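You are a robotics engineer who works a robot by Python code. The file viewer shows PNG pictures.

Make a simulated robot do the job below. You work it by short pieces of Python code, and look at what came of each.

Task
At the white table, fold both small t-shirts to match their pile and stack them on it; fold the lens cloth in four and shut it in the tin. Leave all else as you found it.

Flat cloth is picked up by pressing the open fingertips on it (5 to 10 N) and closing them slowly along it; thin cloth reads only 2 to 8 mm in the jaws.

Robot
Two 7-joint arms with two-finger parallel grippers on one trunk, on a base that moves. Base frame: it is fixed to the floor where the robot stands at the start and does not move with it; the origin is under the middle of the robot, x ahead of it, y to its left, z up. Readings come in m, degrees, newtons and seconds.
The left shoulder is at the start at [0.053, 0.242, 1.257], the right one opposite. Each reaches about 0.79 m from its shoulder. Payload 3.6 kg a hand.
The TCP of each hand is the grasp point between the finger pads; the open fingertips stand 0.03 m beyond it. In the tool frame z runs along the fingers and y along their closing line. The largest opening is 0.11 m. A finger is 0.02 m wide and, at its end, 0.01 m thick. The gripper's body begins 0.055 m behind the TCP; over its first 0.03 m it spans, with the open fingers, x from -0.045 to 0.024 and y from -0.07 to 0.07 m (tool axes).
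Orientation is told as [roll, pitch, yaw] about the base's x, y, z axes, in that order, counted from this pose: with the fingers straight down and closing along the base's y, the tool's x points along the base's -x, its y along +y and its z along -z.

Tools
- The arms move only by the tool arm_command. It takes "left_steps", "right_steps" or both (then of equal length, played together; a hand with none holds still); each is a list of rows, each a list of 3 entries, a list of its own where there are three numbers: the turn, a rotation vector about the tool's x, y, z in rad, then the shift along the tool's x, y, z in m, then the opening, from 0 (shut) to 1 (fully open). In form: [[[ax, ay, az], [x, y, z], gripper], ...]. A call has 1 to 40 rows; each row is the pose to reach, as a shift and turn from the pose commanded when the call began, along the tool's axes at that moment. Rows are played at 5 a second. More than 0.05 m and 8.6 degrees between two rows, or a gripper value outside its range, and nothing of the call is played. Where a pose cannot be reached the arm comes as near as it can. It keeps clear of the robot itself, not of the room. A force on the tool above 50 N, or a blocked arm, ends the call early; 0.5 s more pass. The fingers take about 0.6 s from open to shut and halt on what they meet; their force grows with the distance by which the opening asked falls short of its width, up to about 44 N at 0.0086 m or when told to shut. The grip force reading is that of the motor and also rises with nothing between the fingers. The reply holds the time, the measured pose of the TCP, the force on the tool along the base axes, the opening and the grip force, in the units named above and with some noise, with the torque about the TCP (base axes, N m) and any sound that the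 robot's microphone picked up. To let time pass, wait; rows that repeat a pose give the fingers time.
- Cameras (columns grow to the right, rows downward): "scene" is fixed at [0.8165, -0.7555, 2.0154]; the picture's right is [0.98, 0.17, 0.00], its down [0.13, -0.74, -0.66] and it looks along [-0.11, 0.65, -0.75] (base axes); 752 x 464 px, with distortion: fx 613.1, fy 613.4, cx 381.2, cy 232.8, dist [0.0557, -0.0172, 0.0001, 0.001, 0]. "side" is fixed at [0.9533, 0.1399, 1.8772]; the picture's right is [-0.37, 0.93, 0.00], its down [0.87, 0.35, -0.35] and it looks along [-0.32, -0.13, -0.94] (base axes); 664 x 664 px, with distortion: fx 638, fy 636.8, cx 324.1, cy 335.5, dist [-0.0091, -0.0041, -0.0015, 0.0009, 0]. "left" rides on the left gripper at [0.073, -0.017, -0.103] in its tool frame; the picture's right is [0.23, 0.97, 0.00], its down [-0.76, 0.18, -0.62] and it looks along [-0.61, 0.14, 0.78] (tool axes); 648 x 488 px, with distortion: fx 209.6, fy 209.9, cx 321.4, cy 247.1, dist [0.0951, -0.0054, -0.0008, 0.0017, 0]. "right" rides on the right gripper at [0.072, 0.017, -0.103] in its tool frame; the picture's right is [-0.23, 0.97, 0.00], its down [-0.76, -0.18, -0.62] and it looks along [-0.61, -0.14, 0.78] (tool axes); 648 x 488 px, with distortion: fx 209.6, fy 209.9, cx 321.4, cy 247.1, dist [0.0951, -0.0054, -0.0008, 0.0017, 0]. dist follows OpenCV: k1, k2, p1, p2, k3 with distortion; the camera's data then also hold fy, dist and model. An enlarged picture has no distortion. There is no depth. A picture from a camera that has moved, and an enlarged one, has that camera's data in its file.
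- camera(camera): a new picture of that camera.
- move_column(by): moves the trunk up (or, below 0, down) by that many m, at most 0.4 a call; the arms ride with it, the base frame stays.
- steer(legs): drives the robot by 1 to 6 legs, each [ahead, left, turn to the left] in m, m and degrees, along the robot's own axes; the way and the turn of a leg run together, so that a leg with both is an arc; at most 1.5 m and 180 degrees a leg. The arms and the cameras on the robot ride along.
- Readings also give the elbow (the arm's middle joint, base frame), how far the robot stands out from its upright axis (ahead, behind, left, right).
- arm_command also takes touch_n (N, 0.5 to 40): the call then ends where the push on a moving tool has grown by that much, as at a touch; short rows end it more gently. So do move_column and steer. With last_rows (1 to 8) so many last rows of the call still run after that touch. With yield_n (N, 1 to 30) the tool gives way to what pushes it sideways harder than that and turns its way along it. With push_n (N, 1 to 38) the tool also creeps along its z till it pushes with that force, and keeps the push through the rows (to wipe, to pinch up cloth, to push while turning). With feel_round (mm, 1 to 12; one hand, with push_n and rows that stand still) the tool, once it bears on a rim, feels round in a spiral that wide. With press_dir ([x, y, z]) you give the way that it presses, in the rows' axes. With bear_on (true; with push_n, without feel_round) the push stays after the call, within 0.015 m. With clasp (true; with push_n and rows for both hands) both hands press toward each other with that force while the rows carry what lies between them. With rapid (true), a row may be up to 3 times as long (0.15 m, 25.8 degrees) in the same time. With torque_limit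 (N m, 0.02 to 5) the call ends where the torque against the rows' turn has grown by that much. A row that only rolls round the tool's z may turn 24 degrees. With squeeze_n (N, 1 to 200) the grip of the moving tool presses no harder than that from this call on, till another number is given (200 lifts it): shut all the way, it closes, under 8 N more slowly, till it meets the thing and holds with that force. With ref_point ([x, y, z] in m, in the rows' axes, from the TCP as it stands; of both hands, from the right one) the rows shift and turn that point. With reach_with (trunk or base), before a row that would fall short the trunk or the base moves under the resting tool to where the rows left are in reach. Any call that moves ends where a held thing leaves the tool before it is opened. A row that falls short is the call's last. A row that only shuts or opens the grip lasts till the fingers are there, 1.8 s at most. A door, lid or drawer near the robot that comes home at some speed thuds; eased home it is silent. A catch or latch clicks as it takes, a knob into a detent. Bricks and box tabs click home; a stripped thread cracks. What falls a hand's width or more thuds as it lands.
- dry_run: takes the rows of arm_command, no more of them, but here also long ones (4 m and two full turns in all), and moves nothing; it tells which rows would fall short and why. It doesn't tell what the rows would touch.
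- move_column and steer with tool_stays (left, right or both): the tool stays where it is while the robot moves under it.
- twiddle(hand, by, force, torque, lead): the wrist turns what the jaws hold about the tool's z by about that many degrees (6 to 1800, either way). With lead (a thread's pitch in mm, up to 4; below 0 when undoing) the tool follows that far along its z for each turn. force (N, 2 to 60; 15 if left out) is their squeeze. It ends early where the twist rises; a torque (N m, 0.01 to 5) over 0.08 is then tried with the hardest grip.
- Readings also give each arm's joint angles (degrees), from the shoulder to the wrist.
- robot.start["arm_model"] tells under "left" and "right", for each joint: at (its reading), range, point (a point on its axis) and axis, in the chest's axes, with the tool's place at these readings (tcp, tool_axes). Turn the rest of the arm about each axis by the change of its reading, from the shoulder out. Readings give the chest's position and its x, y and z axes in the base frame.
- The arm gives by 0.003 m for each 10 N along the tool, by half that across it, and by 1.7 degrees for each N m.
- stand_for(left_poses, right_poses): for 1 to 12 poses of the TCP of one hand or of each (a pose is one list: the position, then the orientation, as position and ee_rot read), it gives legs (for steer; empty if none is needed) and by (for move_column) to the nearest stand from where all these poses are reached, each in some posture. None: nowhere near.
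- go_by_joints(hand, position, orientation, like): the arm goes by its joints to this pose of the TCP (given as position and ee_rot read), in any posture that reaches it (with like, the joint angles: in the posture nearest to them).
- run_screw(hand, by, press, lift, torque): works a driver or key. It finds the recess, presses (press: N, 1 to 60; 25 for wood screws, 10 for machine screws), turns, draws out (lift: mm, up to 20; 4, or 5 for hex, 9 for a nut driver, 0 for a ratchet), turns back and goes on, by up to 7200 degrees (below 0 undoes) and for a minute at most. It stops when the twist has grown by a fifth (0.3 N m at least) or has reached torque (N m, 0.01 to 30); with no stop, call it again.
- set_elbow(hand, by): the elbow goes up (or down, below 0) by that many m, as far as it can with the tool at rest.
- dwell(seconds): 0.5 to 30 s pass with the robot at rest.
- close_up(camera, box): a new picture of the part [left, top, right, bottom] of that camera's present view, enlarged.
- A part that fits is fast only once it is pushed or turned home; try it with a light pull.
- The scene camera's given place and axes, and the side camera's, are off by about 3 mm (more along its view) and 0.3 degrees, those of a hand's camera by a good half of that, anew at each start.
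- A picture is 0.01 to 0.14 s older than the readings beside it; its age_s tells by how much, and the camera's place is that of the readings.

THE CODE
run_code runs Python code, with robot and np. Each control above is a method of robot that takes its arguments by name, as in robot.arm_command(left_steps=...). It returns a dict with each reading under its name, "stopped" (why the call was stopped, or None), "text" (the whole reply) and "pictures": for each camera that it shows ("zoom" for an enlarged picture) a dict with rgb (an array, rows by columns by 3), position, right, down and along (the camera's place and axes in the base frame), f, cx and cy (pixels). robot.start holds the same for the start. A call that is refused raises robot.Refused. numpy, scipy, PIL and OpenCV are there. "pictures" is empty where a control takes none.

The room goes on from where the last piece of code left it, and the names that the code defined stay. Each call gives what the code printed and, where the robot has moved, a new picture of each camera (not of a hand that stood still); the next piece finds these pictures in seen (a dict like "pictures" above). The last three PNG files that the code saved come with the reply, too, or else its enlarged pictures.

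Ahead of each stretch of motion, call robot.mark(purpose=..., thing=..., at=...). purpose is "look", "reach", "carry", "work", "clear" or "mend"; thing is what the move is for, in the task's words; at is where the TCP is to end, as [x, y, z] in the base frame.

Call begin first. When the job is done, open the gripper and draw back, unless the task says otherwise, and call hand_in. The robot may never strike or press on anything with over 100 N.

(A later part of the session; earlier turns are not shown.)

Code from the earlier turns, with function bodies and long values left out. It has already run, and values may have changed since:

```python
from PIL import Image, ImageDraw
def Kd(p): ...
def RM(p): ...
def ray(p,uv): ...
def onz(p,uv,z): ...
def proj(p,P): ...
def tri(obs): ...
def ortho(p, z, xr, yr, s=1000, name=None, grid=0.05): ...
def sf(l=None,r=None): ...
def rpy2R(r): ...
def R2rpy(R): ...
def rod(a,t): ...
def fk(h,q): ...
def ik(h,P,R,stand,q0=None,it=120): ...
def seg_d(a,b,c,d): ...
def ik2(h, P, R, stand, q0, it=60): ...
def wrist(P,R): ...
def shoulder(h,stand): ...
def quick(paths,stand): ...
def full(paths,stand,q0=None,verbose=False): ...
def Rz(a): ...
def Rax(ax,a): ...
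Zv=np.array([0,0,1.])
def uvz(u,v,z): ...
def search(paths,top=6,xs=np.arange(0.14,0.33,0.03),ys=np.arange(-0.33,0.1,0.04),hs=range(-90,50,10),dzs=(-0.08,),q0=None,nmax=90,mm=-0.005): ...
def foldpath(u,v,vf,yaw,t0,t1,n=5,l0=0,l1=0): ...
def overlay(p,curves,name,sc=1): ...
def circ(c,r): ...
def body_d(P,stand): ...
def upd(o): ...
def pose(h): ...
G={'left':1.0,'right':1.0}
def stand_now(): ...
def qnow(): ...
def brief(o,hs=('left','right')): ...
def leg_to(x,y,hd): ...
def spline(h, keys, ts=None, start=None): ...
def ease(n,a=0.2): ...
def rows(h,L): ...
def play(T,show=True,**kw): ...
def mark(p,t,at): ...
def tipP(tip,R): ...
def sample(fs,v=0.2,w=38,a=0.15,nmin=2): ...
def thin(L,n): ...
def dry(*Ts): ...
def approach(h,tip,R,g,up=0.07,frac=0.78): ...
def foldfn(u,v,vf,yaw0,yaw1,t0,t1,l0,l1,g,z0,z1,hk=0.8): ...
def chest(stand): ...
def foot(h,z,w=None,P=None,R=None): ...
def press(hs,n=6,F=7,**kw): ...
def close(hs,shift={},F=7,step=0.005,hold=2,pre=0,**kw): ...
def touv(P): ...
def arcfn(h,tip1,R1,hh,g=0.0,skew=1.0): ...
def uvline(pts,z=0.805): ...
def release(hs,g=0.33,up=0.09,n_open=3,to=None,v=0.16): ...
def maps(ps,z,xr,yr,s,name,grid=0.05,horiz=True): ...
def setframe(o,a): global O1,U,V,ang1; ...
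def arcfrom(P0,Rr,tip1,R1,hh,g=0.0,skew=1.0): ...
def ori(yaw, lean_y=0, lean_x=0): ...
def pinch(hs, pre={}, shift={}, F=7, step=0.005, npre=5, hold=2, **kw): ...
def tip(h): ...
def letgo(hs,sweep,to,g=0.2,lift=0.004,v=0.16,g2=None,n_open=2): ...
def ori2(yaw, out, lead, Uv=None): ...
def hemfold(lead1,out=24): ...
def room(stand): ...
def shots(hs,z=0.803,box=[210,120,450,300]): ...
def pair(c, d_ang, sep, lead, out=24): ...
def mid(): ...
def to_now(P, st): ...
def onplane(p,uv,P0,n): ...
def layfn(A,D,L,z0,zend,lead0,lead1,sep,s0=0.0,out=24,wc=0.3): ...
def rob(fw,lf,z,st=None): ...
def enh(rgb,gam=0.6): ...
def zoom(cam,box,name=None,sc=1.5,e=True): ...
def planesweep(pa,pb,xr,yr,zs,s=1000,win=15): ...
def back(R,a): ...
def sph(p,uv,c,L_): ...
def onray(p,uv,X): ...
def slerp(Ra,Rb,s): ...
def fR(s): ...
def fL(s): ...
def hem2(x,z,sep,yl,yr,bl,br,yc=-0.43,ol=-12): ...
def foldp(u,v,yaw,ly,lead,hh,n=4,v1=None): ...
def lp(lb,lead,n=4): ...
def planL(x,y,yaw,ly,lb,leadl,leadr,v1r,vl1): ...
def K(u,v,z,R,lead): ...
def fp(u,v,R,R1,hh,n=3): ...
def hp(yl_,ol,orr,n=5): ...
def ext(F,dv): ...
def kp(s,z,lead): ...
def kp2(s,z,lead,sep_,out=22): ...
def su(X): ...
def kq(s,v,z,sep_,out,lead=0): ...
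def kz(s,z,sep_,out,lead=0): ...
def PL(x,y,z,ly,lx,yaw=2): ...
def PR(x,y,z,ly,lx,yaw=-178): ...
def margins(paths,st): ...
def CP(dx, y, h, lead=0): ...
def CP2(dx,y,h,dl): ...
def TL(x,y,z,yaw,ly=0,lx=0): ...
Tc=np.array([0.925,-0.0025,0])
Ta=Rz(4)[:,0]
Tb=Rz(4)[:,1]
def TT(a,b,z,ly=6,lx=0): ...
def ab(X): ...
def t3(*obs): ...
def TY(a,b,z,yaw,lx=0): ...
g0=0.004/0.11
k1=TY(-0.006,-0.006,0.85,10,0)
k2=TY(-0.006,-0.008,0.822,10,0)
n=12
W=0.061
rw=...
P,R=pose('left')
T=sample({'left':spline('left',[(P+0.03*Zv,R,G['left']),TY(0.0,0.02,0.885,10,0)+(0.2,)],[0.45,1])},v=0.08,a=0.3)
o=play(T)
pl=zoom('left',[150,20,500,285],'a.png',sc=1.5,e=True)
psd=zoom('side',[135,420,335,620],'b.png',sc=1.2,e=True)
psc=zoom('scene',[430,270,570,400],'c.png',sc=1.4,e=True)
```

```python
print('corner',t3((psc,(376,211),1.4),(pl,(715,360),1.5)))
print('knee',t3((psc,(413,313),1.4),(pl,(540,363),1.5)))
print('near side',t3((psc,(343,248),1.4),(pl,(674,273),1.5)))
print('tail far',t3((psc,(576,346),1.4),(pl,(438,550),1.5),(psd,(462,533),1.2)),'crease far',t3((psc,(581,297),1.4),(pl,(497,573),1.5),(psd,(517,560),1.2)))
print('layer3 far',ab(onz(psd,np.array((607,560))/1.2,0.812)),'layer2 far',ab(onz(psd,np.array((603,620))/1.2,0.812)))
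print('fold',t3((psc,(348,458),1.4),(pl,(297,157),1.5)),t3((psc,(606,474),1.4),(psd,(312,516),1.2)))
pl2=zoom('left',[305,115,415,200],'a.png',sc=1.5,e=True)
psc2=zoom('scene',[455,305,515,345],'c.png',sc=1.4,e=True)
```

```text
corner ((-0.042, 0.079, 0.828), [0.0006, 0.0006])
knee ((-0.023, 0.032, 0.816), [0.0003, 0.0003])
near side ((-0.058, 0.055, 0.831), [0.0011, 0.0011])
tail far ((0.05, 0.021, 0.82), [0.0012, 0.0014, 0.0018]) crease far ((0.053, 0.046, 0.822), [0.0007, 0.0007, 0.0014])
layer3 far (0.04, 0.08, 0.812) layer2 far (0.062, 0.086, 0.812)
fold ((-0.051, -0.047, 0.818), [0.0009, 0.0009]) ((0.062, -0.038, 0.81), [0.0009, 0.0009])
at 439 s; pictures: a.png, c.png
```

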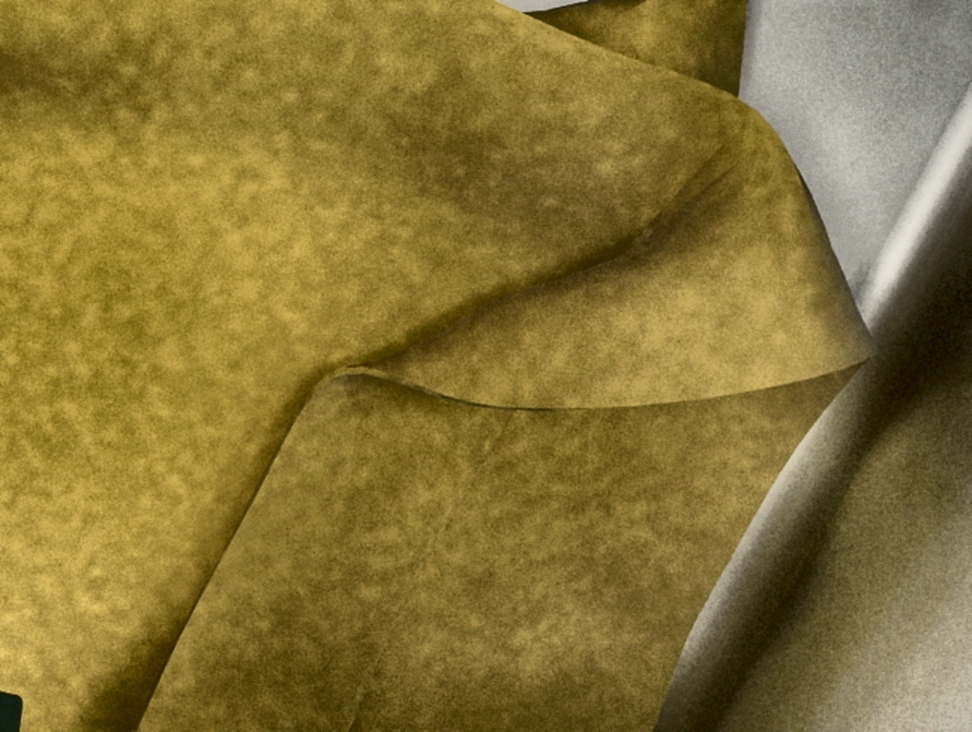

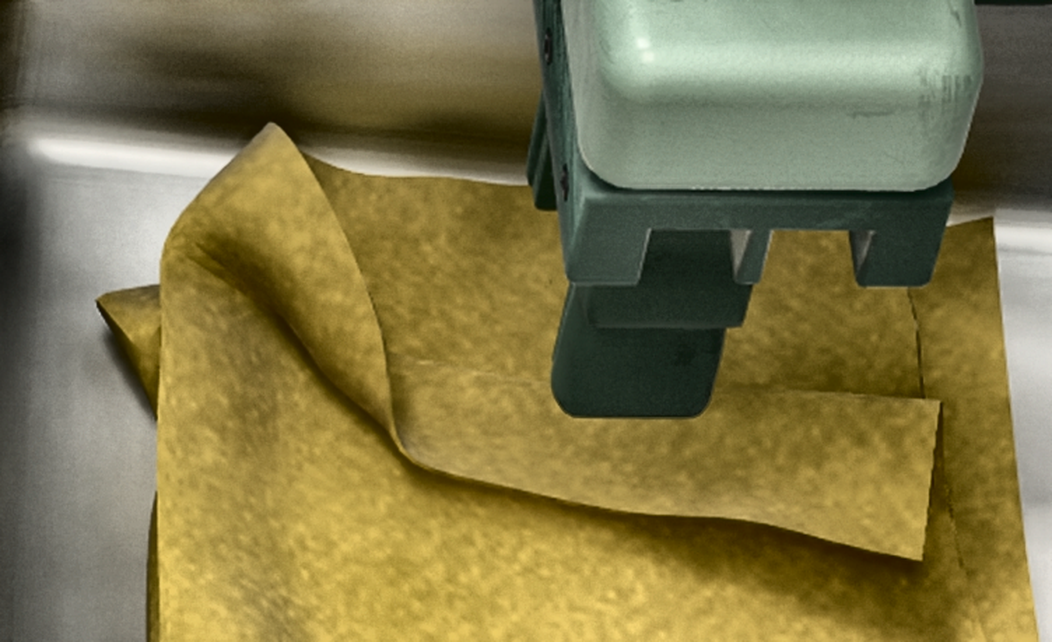

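```python
ps=zoom('side',[135,420,335,620],'a.png',1.3)
pc=zoom('scene',[430,270,570,400],'b.png',1.3)
pl=robot.camera(camera='left')['pictures']['left']
Image.fromarray(pl['rgb']).resize((1296,976),Image.LANCZOS).save('c.png')
print(ps['rgb'].shape,pc['rgb'].shape, pose('left'))
```

```text
(664, 664, 3) (459, 752, 3) (array([0.9238, 0.0176, 0.9143]), array([[-0.9854, -0.1702, -0.0017],
       [-0.1702,  0.9854, -0.0003],
       [ 0.0017,  0.    , -1.    ]]))
at 439 s; pictures: a.png, b.png, c.png
```

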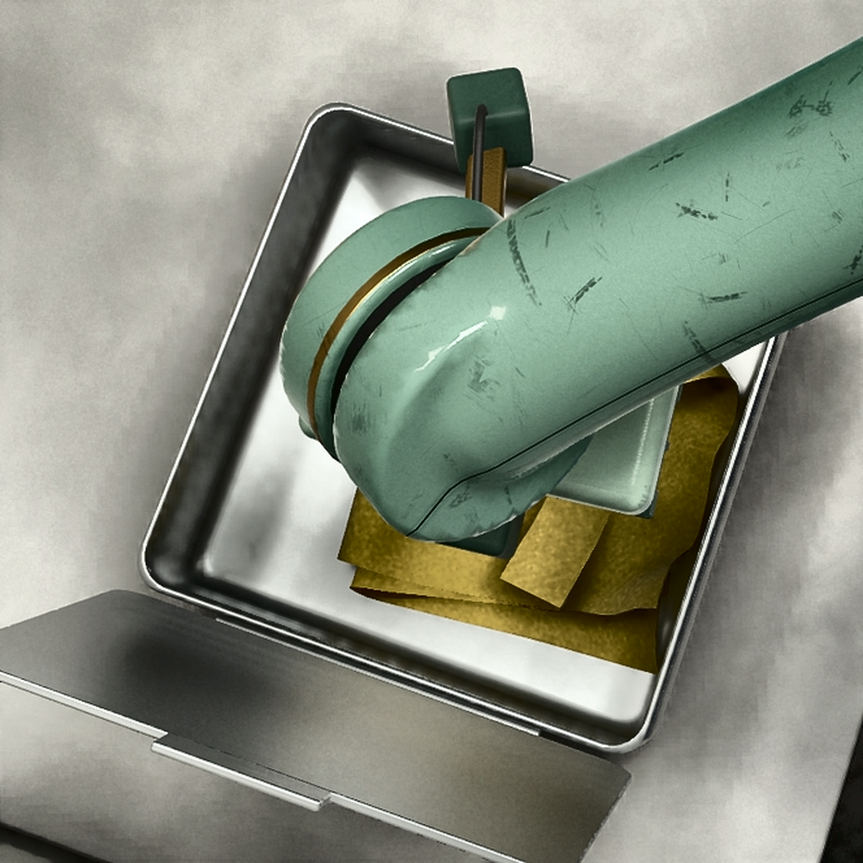

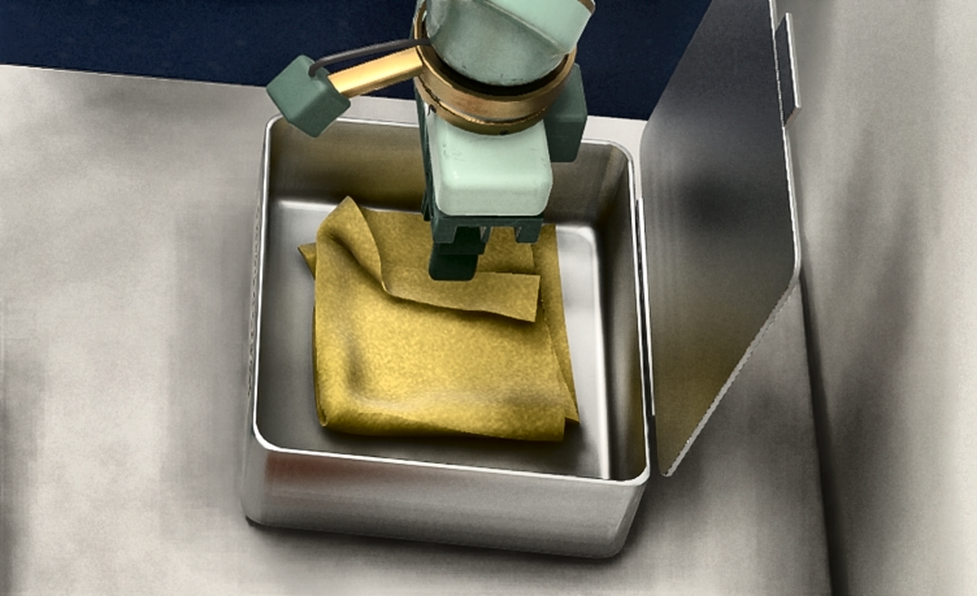

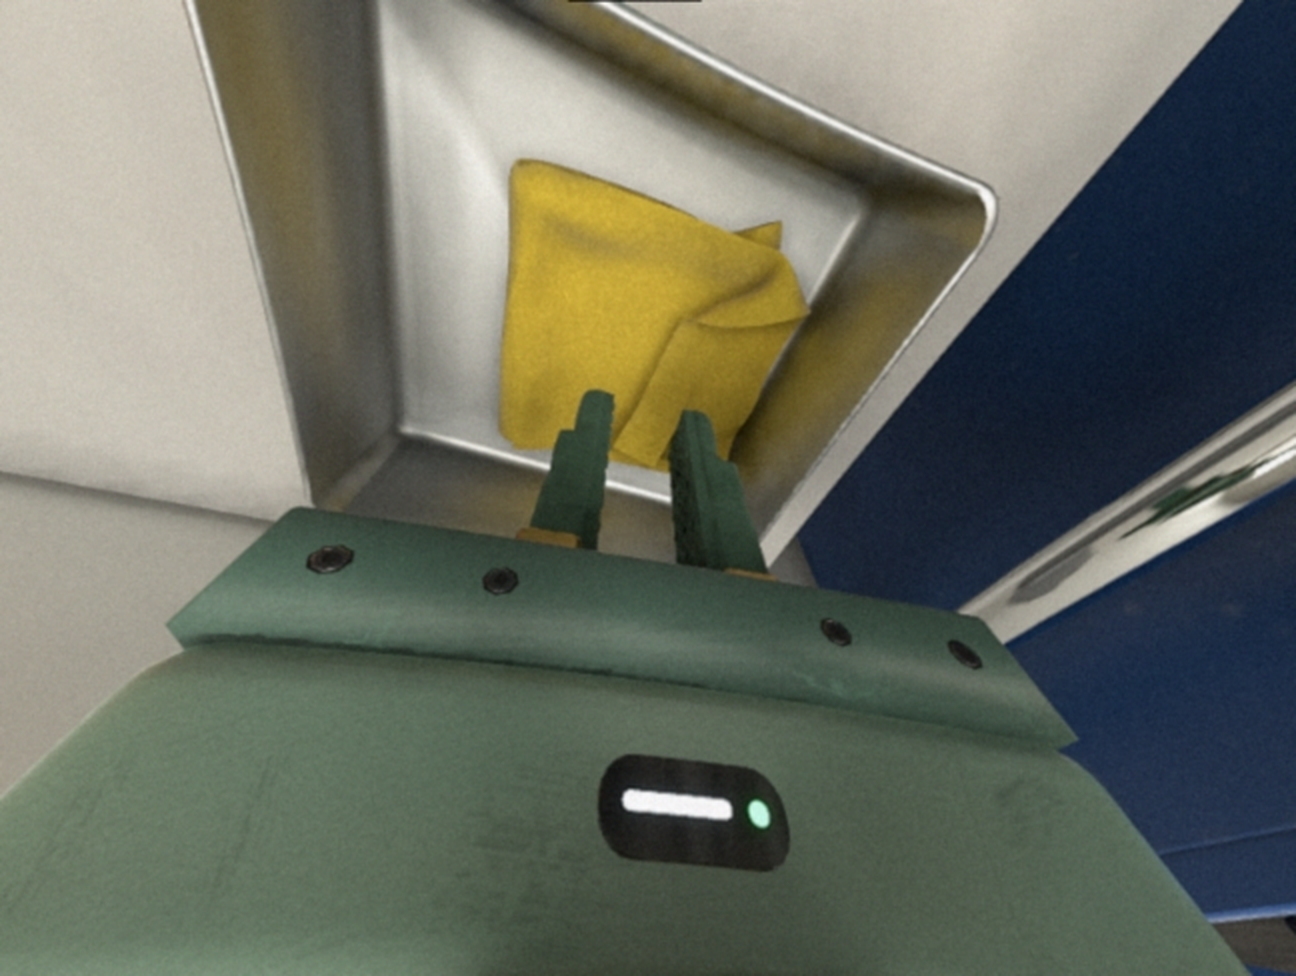

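```python
pl0=pl; ps0=ps; pc0=pc
def TZ(a,b,z,yaw=0,ly=3,lx=0):
    R=ori(yaw,ly,lx);return (tipP(Tc+a*Ta+b*Tb+z*Zv,R),R)
print('far corner',t3((ps,(500,577),1.3),(pc,(535,321),1.3)))
print('far crease',t3((ps,(561,607),1.3),(pc,(540,276),1.3)))
P,R=TZ(0.034,0.003,0.830)
T=sample({'left':spline('left',[(P,R,0.0)])},v=0.08)
o=dry(T)
if 'every row' in o['text']:
    mark('mend','lens cloth',P)
    play(T)
    pl1=robot.camera(camera='left')['pictures']['left']
    pz1=zoom('left',[220,130,440,295],'c.png',1.6)
    pc1=zoom('scene',[450,300,550,385],'b.png',1.3)
    ps1=zoom('side',[175,470,315,610],'a.png',1.3)
    print(ab(tip('left')))
```

```text
far corner ((0.05, 0.022, 0.818), [0.0011, 0.0011])
far crease ((0.053, 0.047, 0.82), [0.0012, 0.0012])
dry [5] : every row is in reach
t 440.8 stopped None base [0.315, -0.2029, -21.9] chest [0.3617, -0.2194, 1.2069]
  left [0.9576, 0.0026, 0.8588] [0.0, -2.8, 0.2] F [-0.3, 0.3, -0.1] w 0.0 gf 33.7 q [94.8, 56.8, -116.2, 78.3, -107.0, 70.3, -155.5]
  > left joints allow a turn about the tool's z of: [10.0, -330.0]
(0.034, 0.003, 0.829)
at 441 s; pictures: scene, left, side, c.png, b.png, a.png
```

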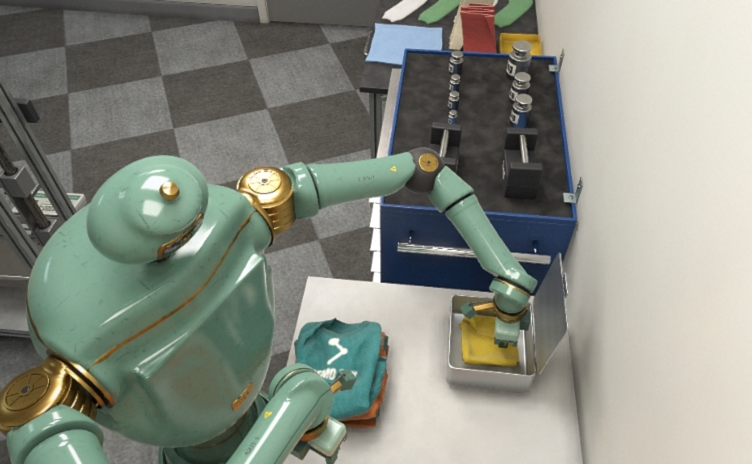

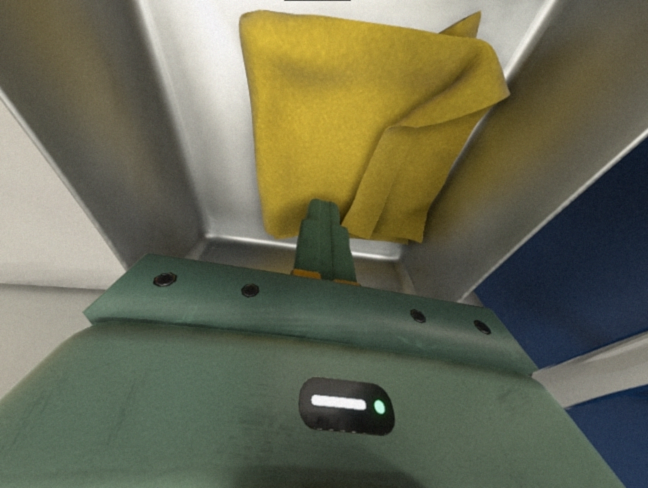

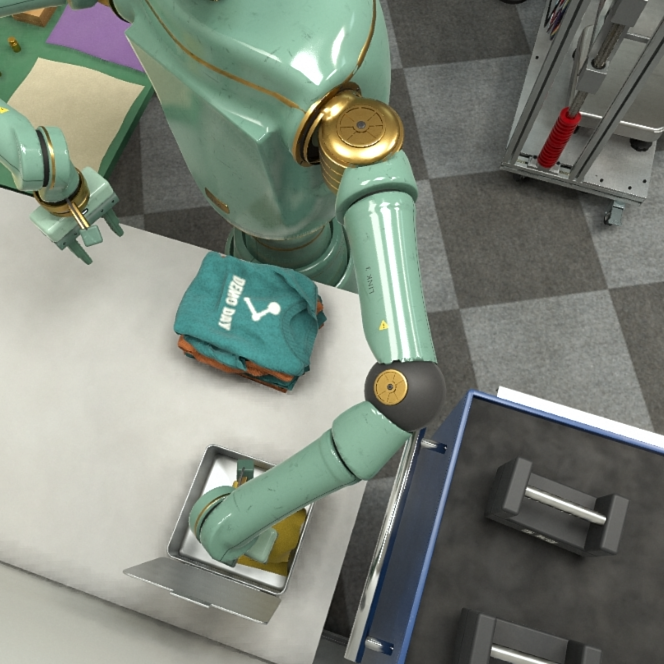

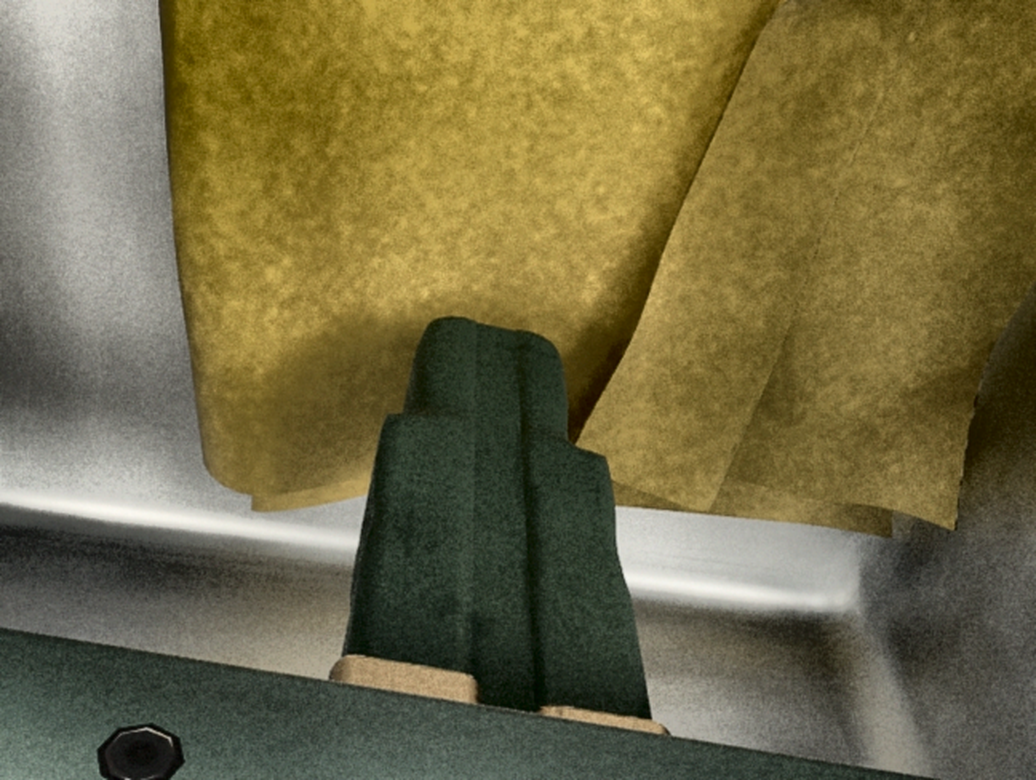

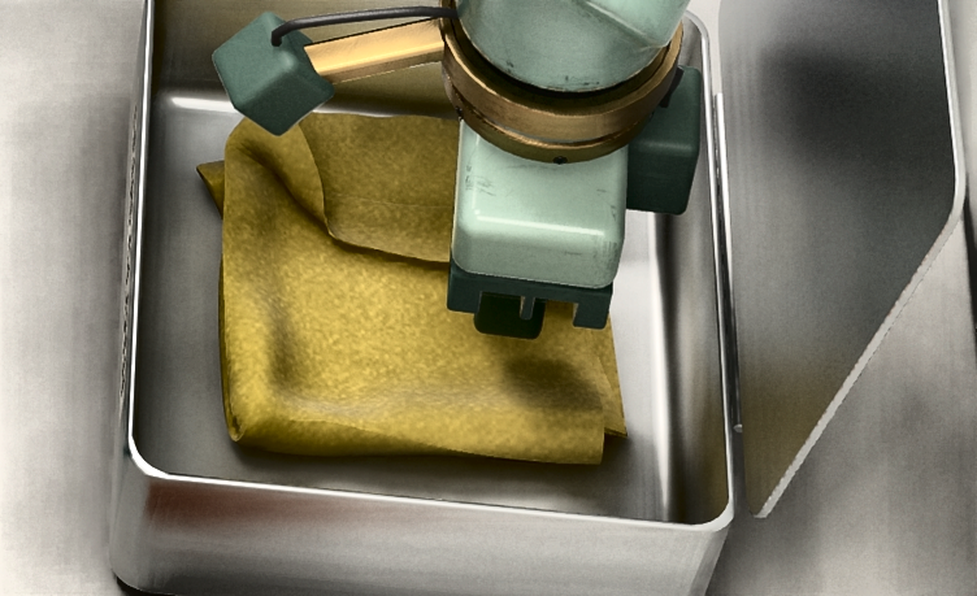

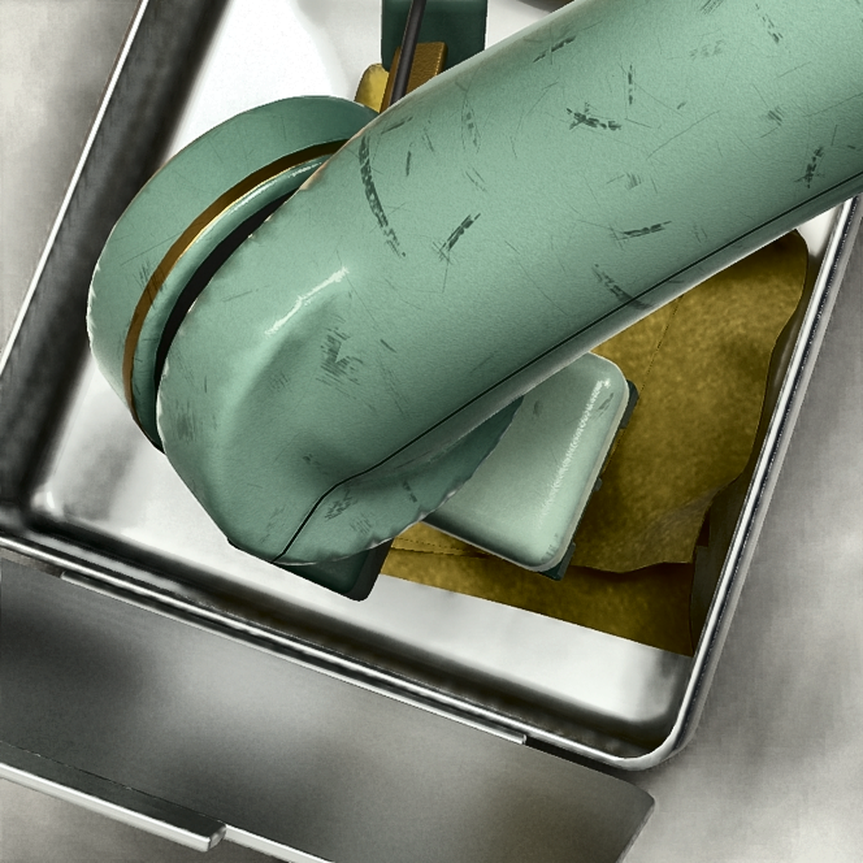

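```python
print('crease far (left,left)',t3((pl0,(657,464),2),(pz1,(712,511),1.6)))
print('crease far (left,scene)',t3((pc0,(540,276),1.3),(pz1,(712,511),1.6)))
print('crease far (left,side)',t3((ps0,(561,607),1.3),(pz1,(712,511),1.6)))
print('L1 corner (left,side)',t3((ps0,(655,672),1.3),(pz1,(891,536),1.6)))
print('L3 corner (left,side)',t3((ps0,(657,607),1.3),(pz1,(955,529),1.6)))
print('knee',t3((pl0,(682,318),2),(pl1,(387,126),1)),t3((pc0,(385,289),1.3),(pl1,(387,126),1)))
for z in (0.814,0.818,0.822):
    print(z,[ab(onz(pz1,np.array(q)/1.6,z))[:2] for q in [(578,440),(605,395),(630,345),(655,275),(680,210),(730,95),(780,0),(712,511),(790,340),(850,160)]])
for da,db in [(-.01,.01),(-.01,-.01)]:
    P,R=pose('left');X=tip('left')+R@np.array([-da,db,0]);print(np.array(proj(pz1,X))*1.6)
```

```text
crease far (left,left) ((0.047, 0.043, 0.832), [0.0014, 0.0014])
crease far (left,scene) ((0.053, 0.044, 0.825), [0.0008, 0.0008])
crease far (left,side) ((0.052, 0.046, 0.825), [0.0016, 0.0016])
L1 corner (left,side) ((0.063, 0.086, 0.812), [0.001, 0.001])
L3 corner (left,side) ((0.042, 0.08, 0.835), [0.0015, 0.0015])
knee ((-0.023, 0.03, 0.82), [0.0002, 0.0002]) ((-0.023, 0.03, 0.821), [0.0001, 0.0001])
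0.814 [(0.051, 0.022), (0.041, 0.024), (0.031, 0.026), (0.019, 0.027), (0.008, 0.027), (-0.008, 0.029), (-0.02, 0.032), (0.062, 0.049), (0.026, 0.051), (-0.002, 0.049)]
0.818 [(0.048, 0.021), (0.039, 0.023), (0.029, 0.025), (0.017, 0.026), (0.007, 0.026), (-0.009, 0.028), (-0.021, 0.031), (0.059, 0.048), (0.024, 0.049), (-0.004, 0.047)]
0.822 [(0.045, 0.02), (0.036, 0.022), (0.027, 0.024), (0.015, 0.025), (0.005, 0.025), (-0.01, 0.027), (-0.022, 0.03), (0.056, 0.046), (0.022, 0.047), (-0.005, 0.046)]
[[565.4979 344.7246]]
[[429.4019 315.2919]]
at 441 s; pictures: none, as the robot has not moved
```

```python
keys=[(0.034,0.006,0.8175),(0.034,0.011,0.8140),(0.034,0.018,0.8148),(0.034,0.025,0.8210),(0.034,0.031,0.8260)]
K=[TZ(*k)+(0.0,) for k in keys]
T=sample({'left':spline('left',K,[0.3,0.45,0.62,0.82,1.0])},v=0.02,a=0.1)
print(len(T['left']))
o=dry(T)
if 'every row' in o['text']:
    mark('mend','lens cloth',K[-1][0])
    play(T)
    pz2=zoom('left',[230,80,500,283],'c.png',1.6)
    pc2=zoom('scene',[450,300,550,385],'b.png',1.3)
    print(ab(tip('left')))
```

```text
12
dry [12] : every row is in reach
t 443.5 stopped None base [0.315, -0.2029, -21.9] chest [0.3616, -0.2192, 1.2069]
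  left [0.9546, 0.0313, 0.8564] [0.1, -3.3, -0.2] F [-0.1, 0.1, -0.1] w 0.0 gf 33.8 q [94.5, 60.4, -116.3, 79.0, -107.2, 69.2, -158.2]
  > left joints allow a turn about the tool's z of: [10.0, -340.0]
(0.034, 0.032, 0.826)
at 444 s; pictures: scene, left, side, c.png, b.png
```

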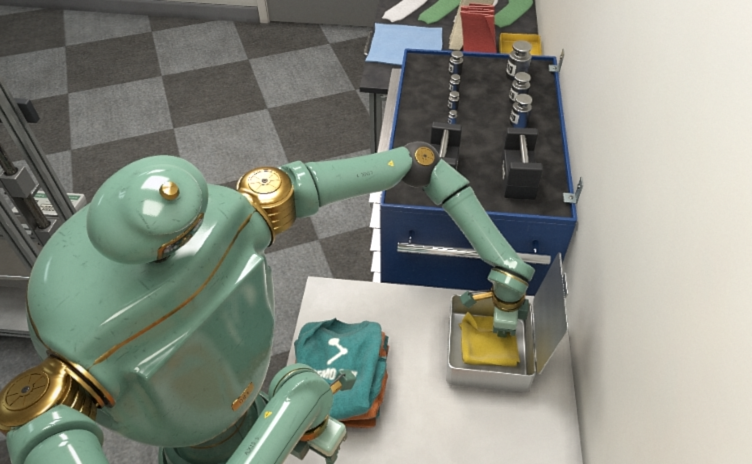

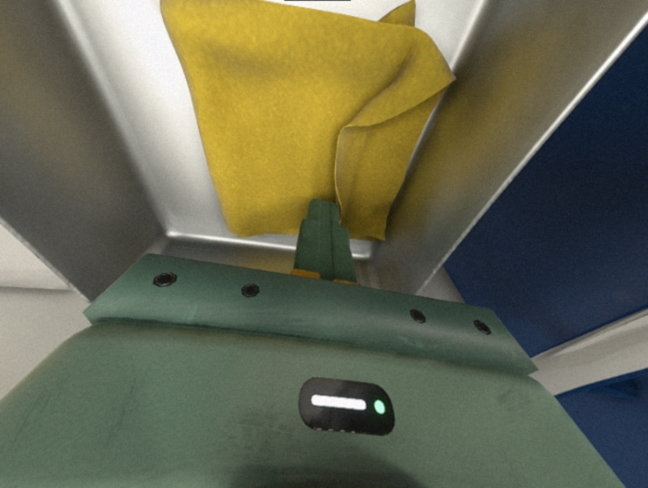

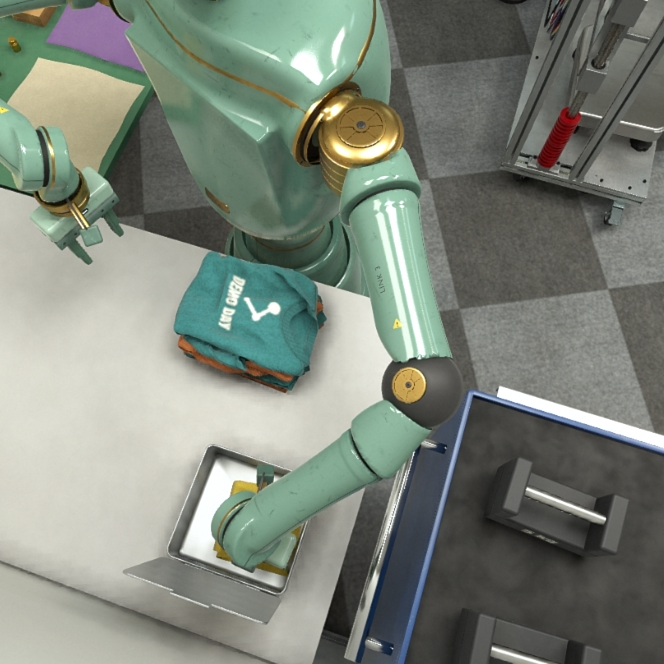

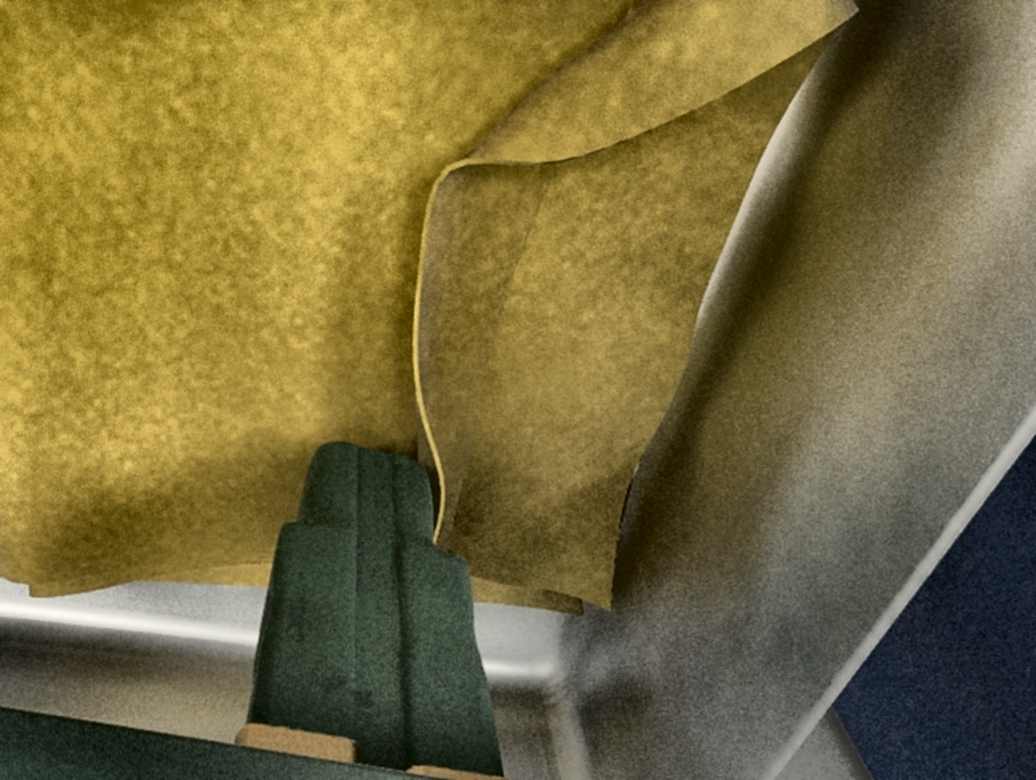

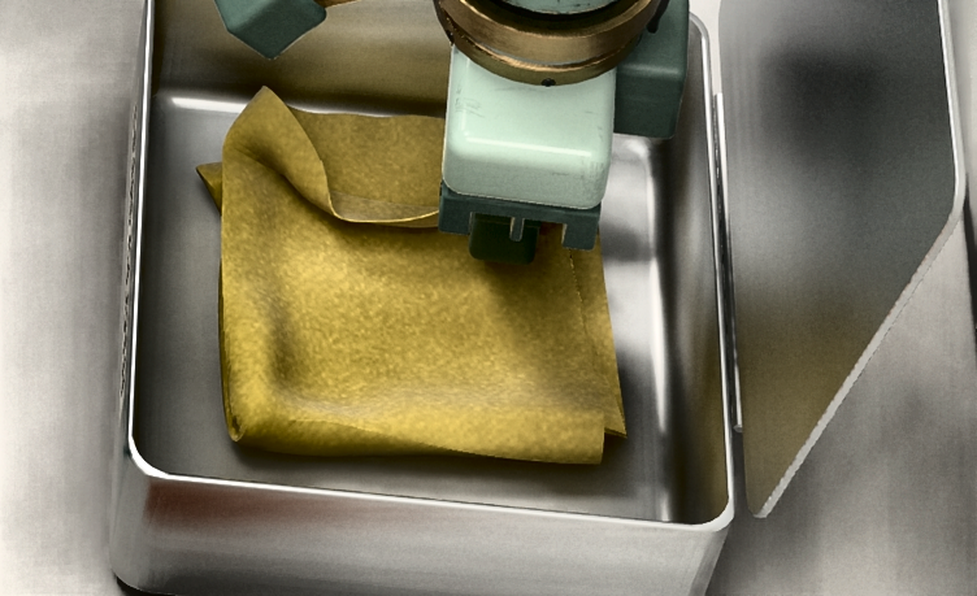

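```python
keys=[(0.032,0.040,0.828),(0.025,0.052,0.826),(0.014,0.062,0.821)]
K=[TZ(*k,yaw=y)+(0.0,) for k,y in zip(keys,(1,2,3))]
T=sample({'left':spline('left',K,[0.25,0.6,1.0])},v=0.03,a=0.1)
o=dry(T)
if 'every row' in o['text']:
    mark('mend','lens cloth',K[-1][0])
    play(T)
    pz3=zoom('left',[180,60,480,285],'c.png',1.6)
    pc3=zoom('scene',[450,300,550,385],'b.png',1.3)
    print(ab(tip('left')))
```

```text
dry [7] : every row is in reach
t 445.5 stopped None base [0.315, -0.2029, -21.9] chest [0.3617, -0.2192, 1.2069]
  left [0.9331, 0.0597, 0.8509] [-0.1, -2.8, 3.0] F [0.2, 0.2, 0.1] w 0.0 gf 34.4 q [94.2, 66.1, -116.8, 83.7, -108.8, 68.3, -155.2]
  > left joints allow a turn about the tool's z of: [20.0, -330.0]
(0.014, 0.061, 0.821)
at 446 s; pictures: scene, left, side, c.png, b.png
```

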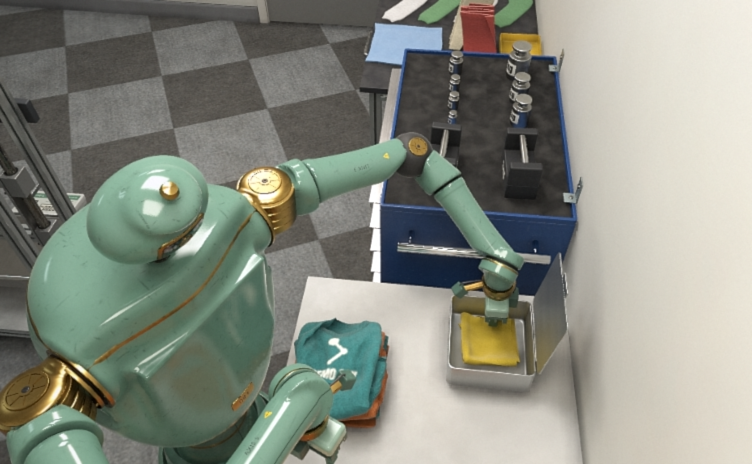

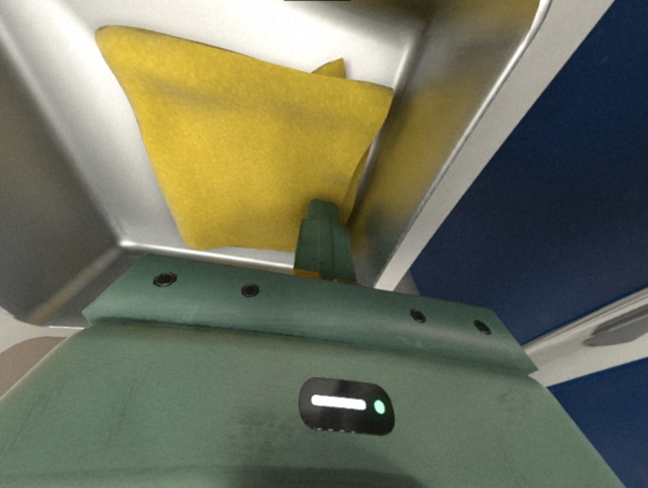

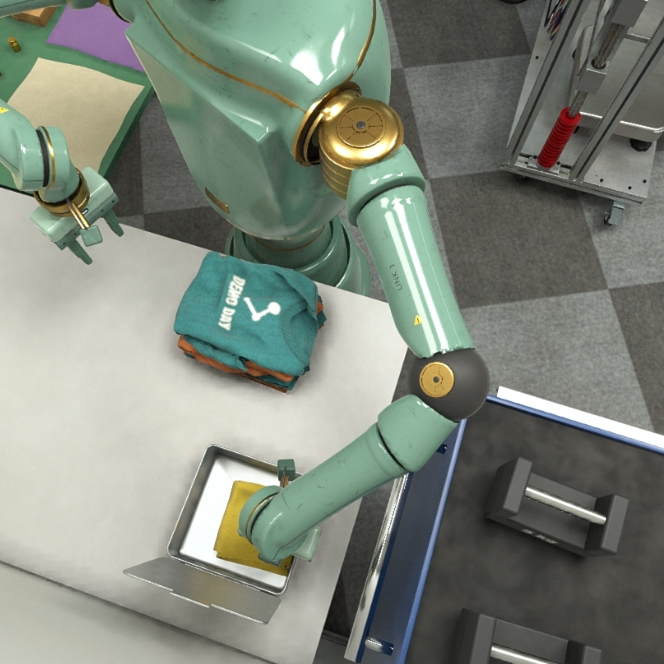

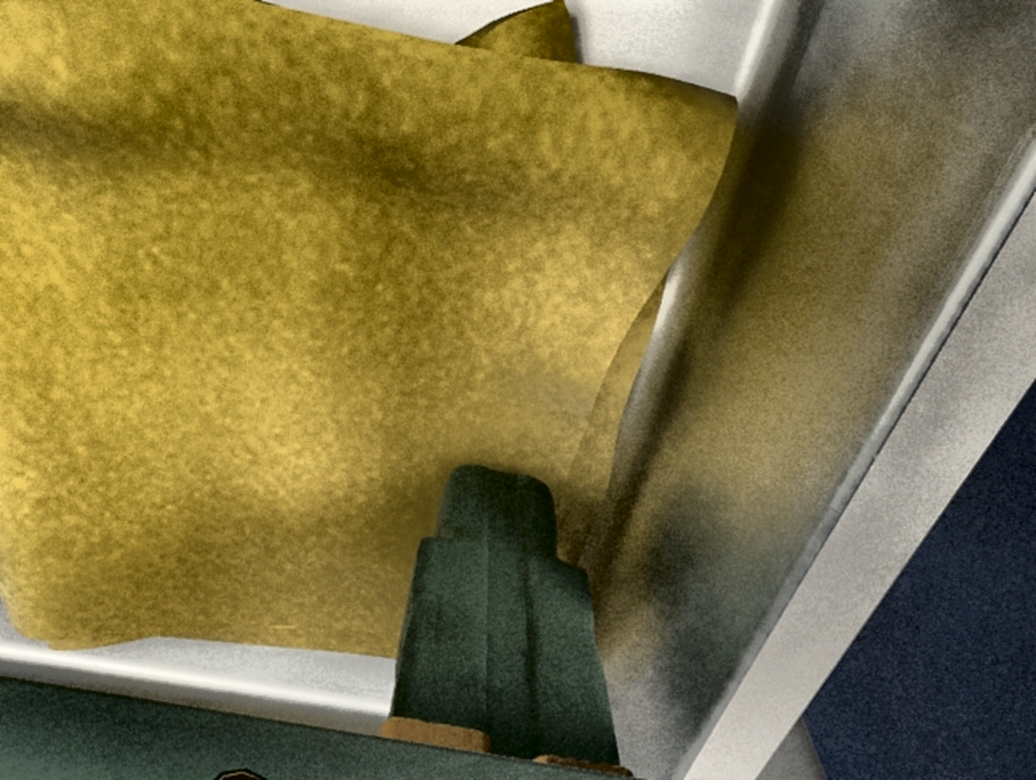

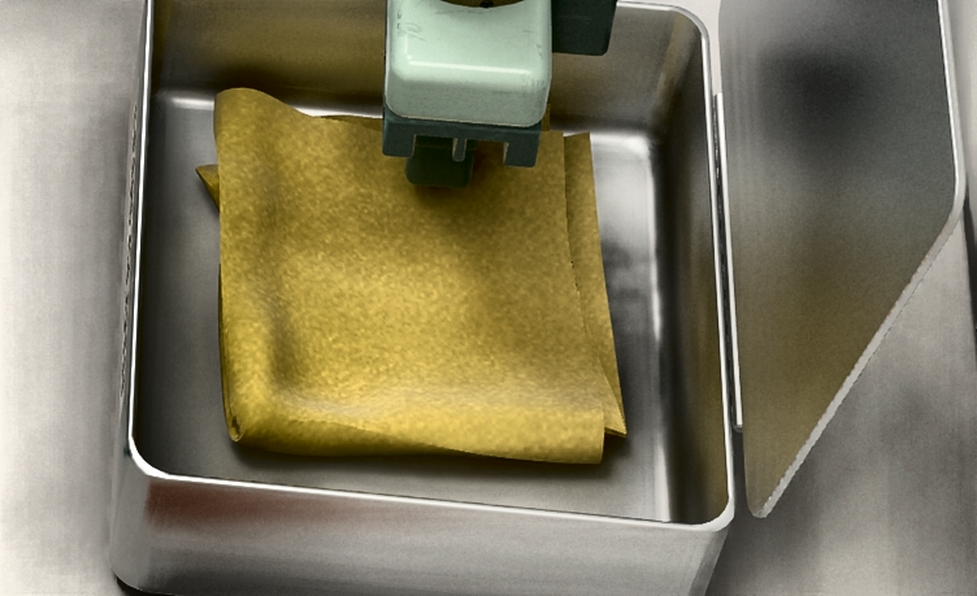

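```python
pa=zoom('side',[150,550,290,640],'a.png',1.4)
pb=zoom('scene',[520,250,600,385],'b.png',1.8)
pd=zoom('side',[165,245,335,415],'c.png',1.3)
print(pa['rgb'].shape,pb['rgb'].shape,pd['rgb'].shape)
```

```text
(664, 664, 3) (459, 752, 3) (664, 664, 3)
at 446 s; pictures: a.png, b.png, c.png
```

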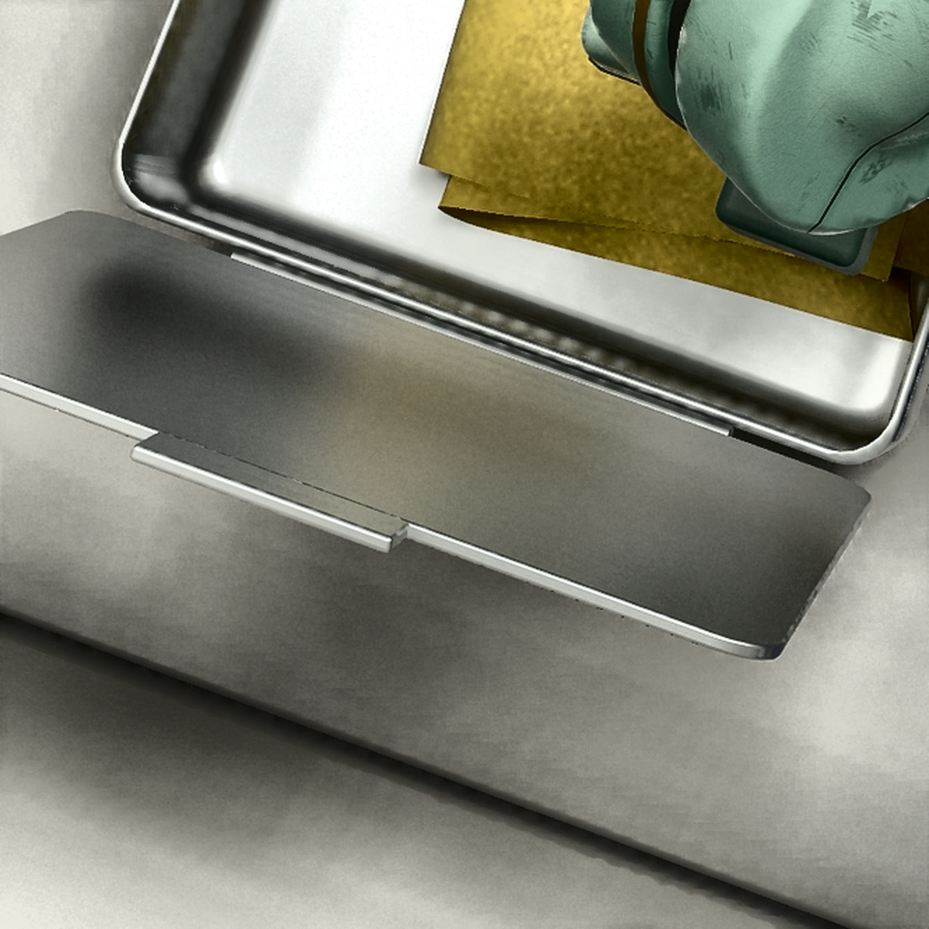

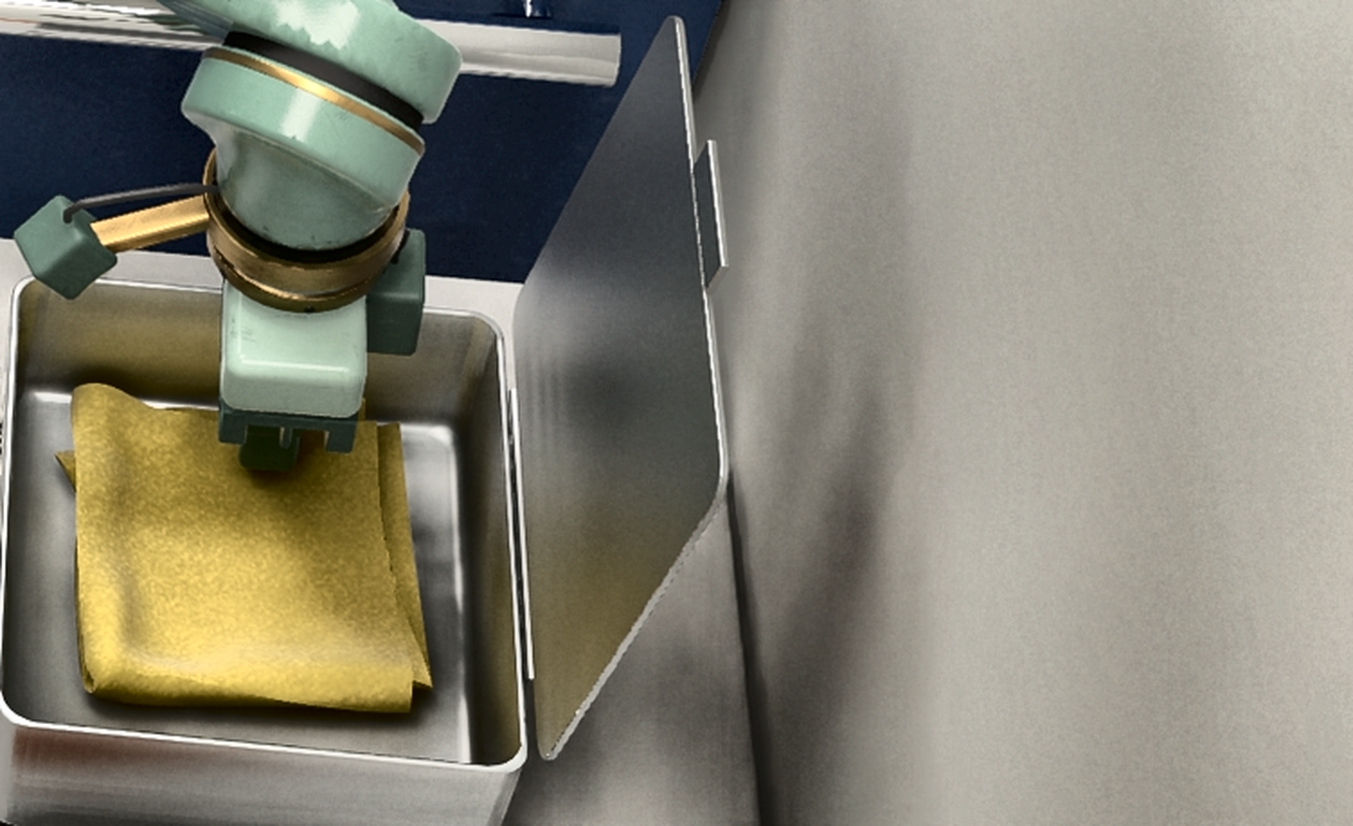

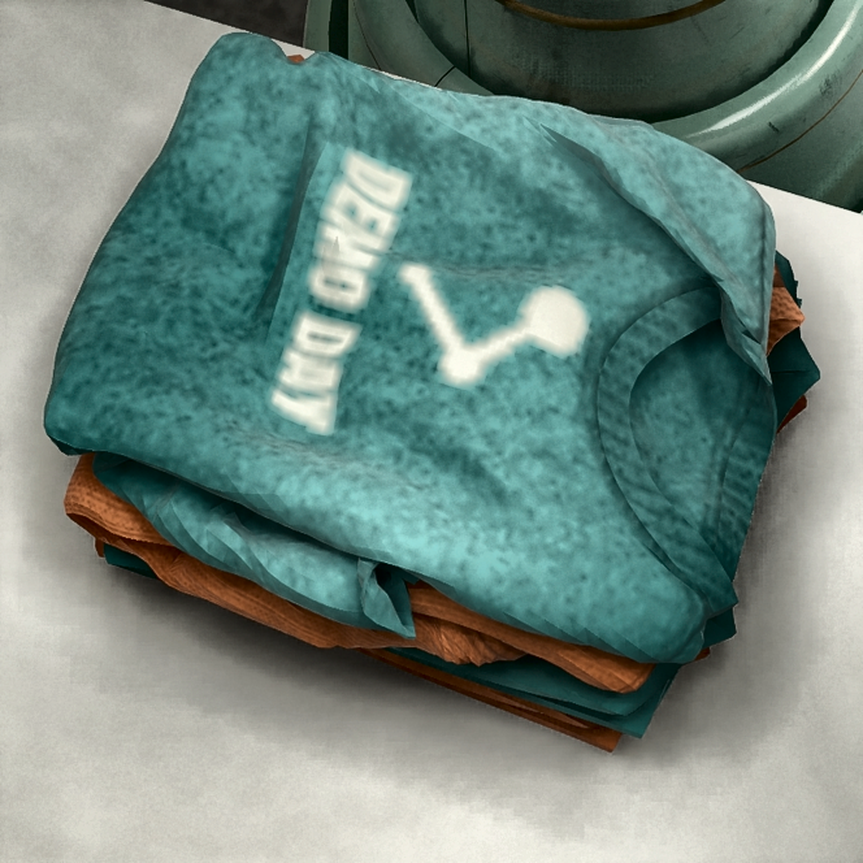

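```python
print('tab +b end',t3((pa,(388,547),1.4),(pb,(713,142),1.8)))
print('tab -b end',t3((pa,(134,454),1.4),(pb,(724,266),1.8)))
print('tab root +b',t3((pa,(408,524),1.4),(pb,(693,168),1.8)))
print('tab root -b',t3((pa,(158,432),1.4),(pb,(705,287),1.8)))
print('hinge +b',t3((pa,(730,432),1.4),(pb,(514,391),1.8)))
print('hinge -b',t3((pa,(233,256),1.4),(pb,(531,678),1.8)))
print('table back edge',[onz(pa,np.array(q)/1.4,0.80).round(3) for q in [(0,607),(825,928)]])
for q,z in [((690,660),0.885),((640,690),0.865),((612,750),0.805),((735,600),0.88)]: print('pile',onz(pd,np.array(q)/1.3,z).round(3))
```

```text
tab +b end ((0.118, 0.023, 1.07), [0.0006, 0.0006])
tab -b end ((0.117, -0.025, 1.069), [0.0001, 0.0001])
tab root +b ((0.115, 0.023, 1.056), [0.0006, 0.0006])
tab root -b ((0.114, -0.025, 1.058), [0.0003, 0.0003])
hinge +b ((0.092, 0.058, 0.875), [0.0012, 0.0012])
hinge -b ((0.092, -0.06, 0.876), [0.0007, 0.0007])
table back edge [array([ 1.115, -0.087,  0.8  ]), array([1.104, 0.119, 0.8  ])]
pile [ 0.688 -0.008  0.885]
pile [ 0.698 -0.022  0.865]
pile [ 0.707 -0.032  0.805]
pile [ 0.663 -0.003  0.88 ]
at 446 s; pictures: none, as the robot has not moved
```

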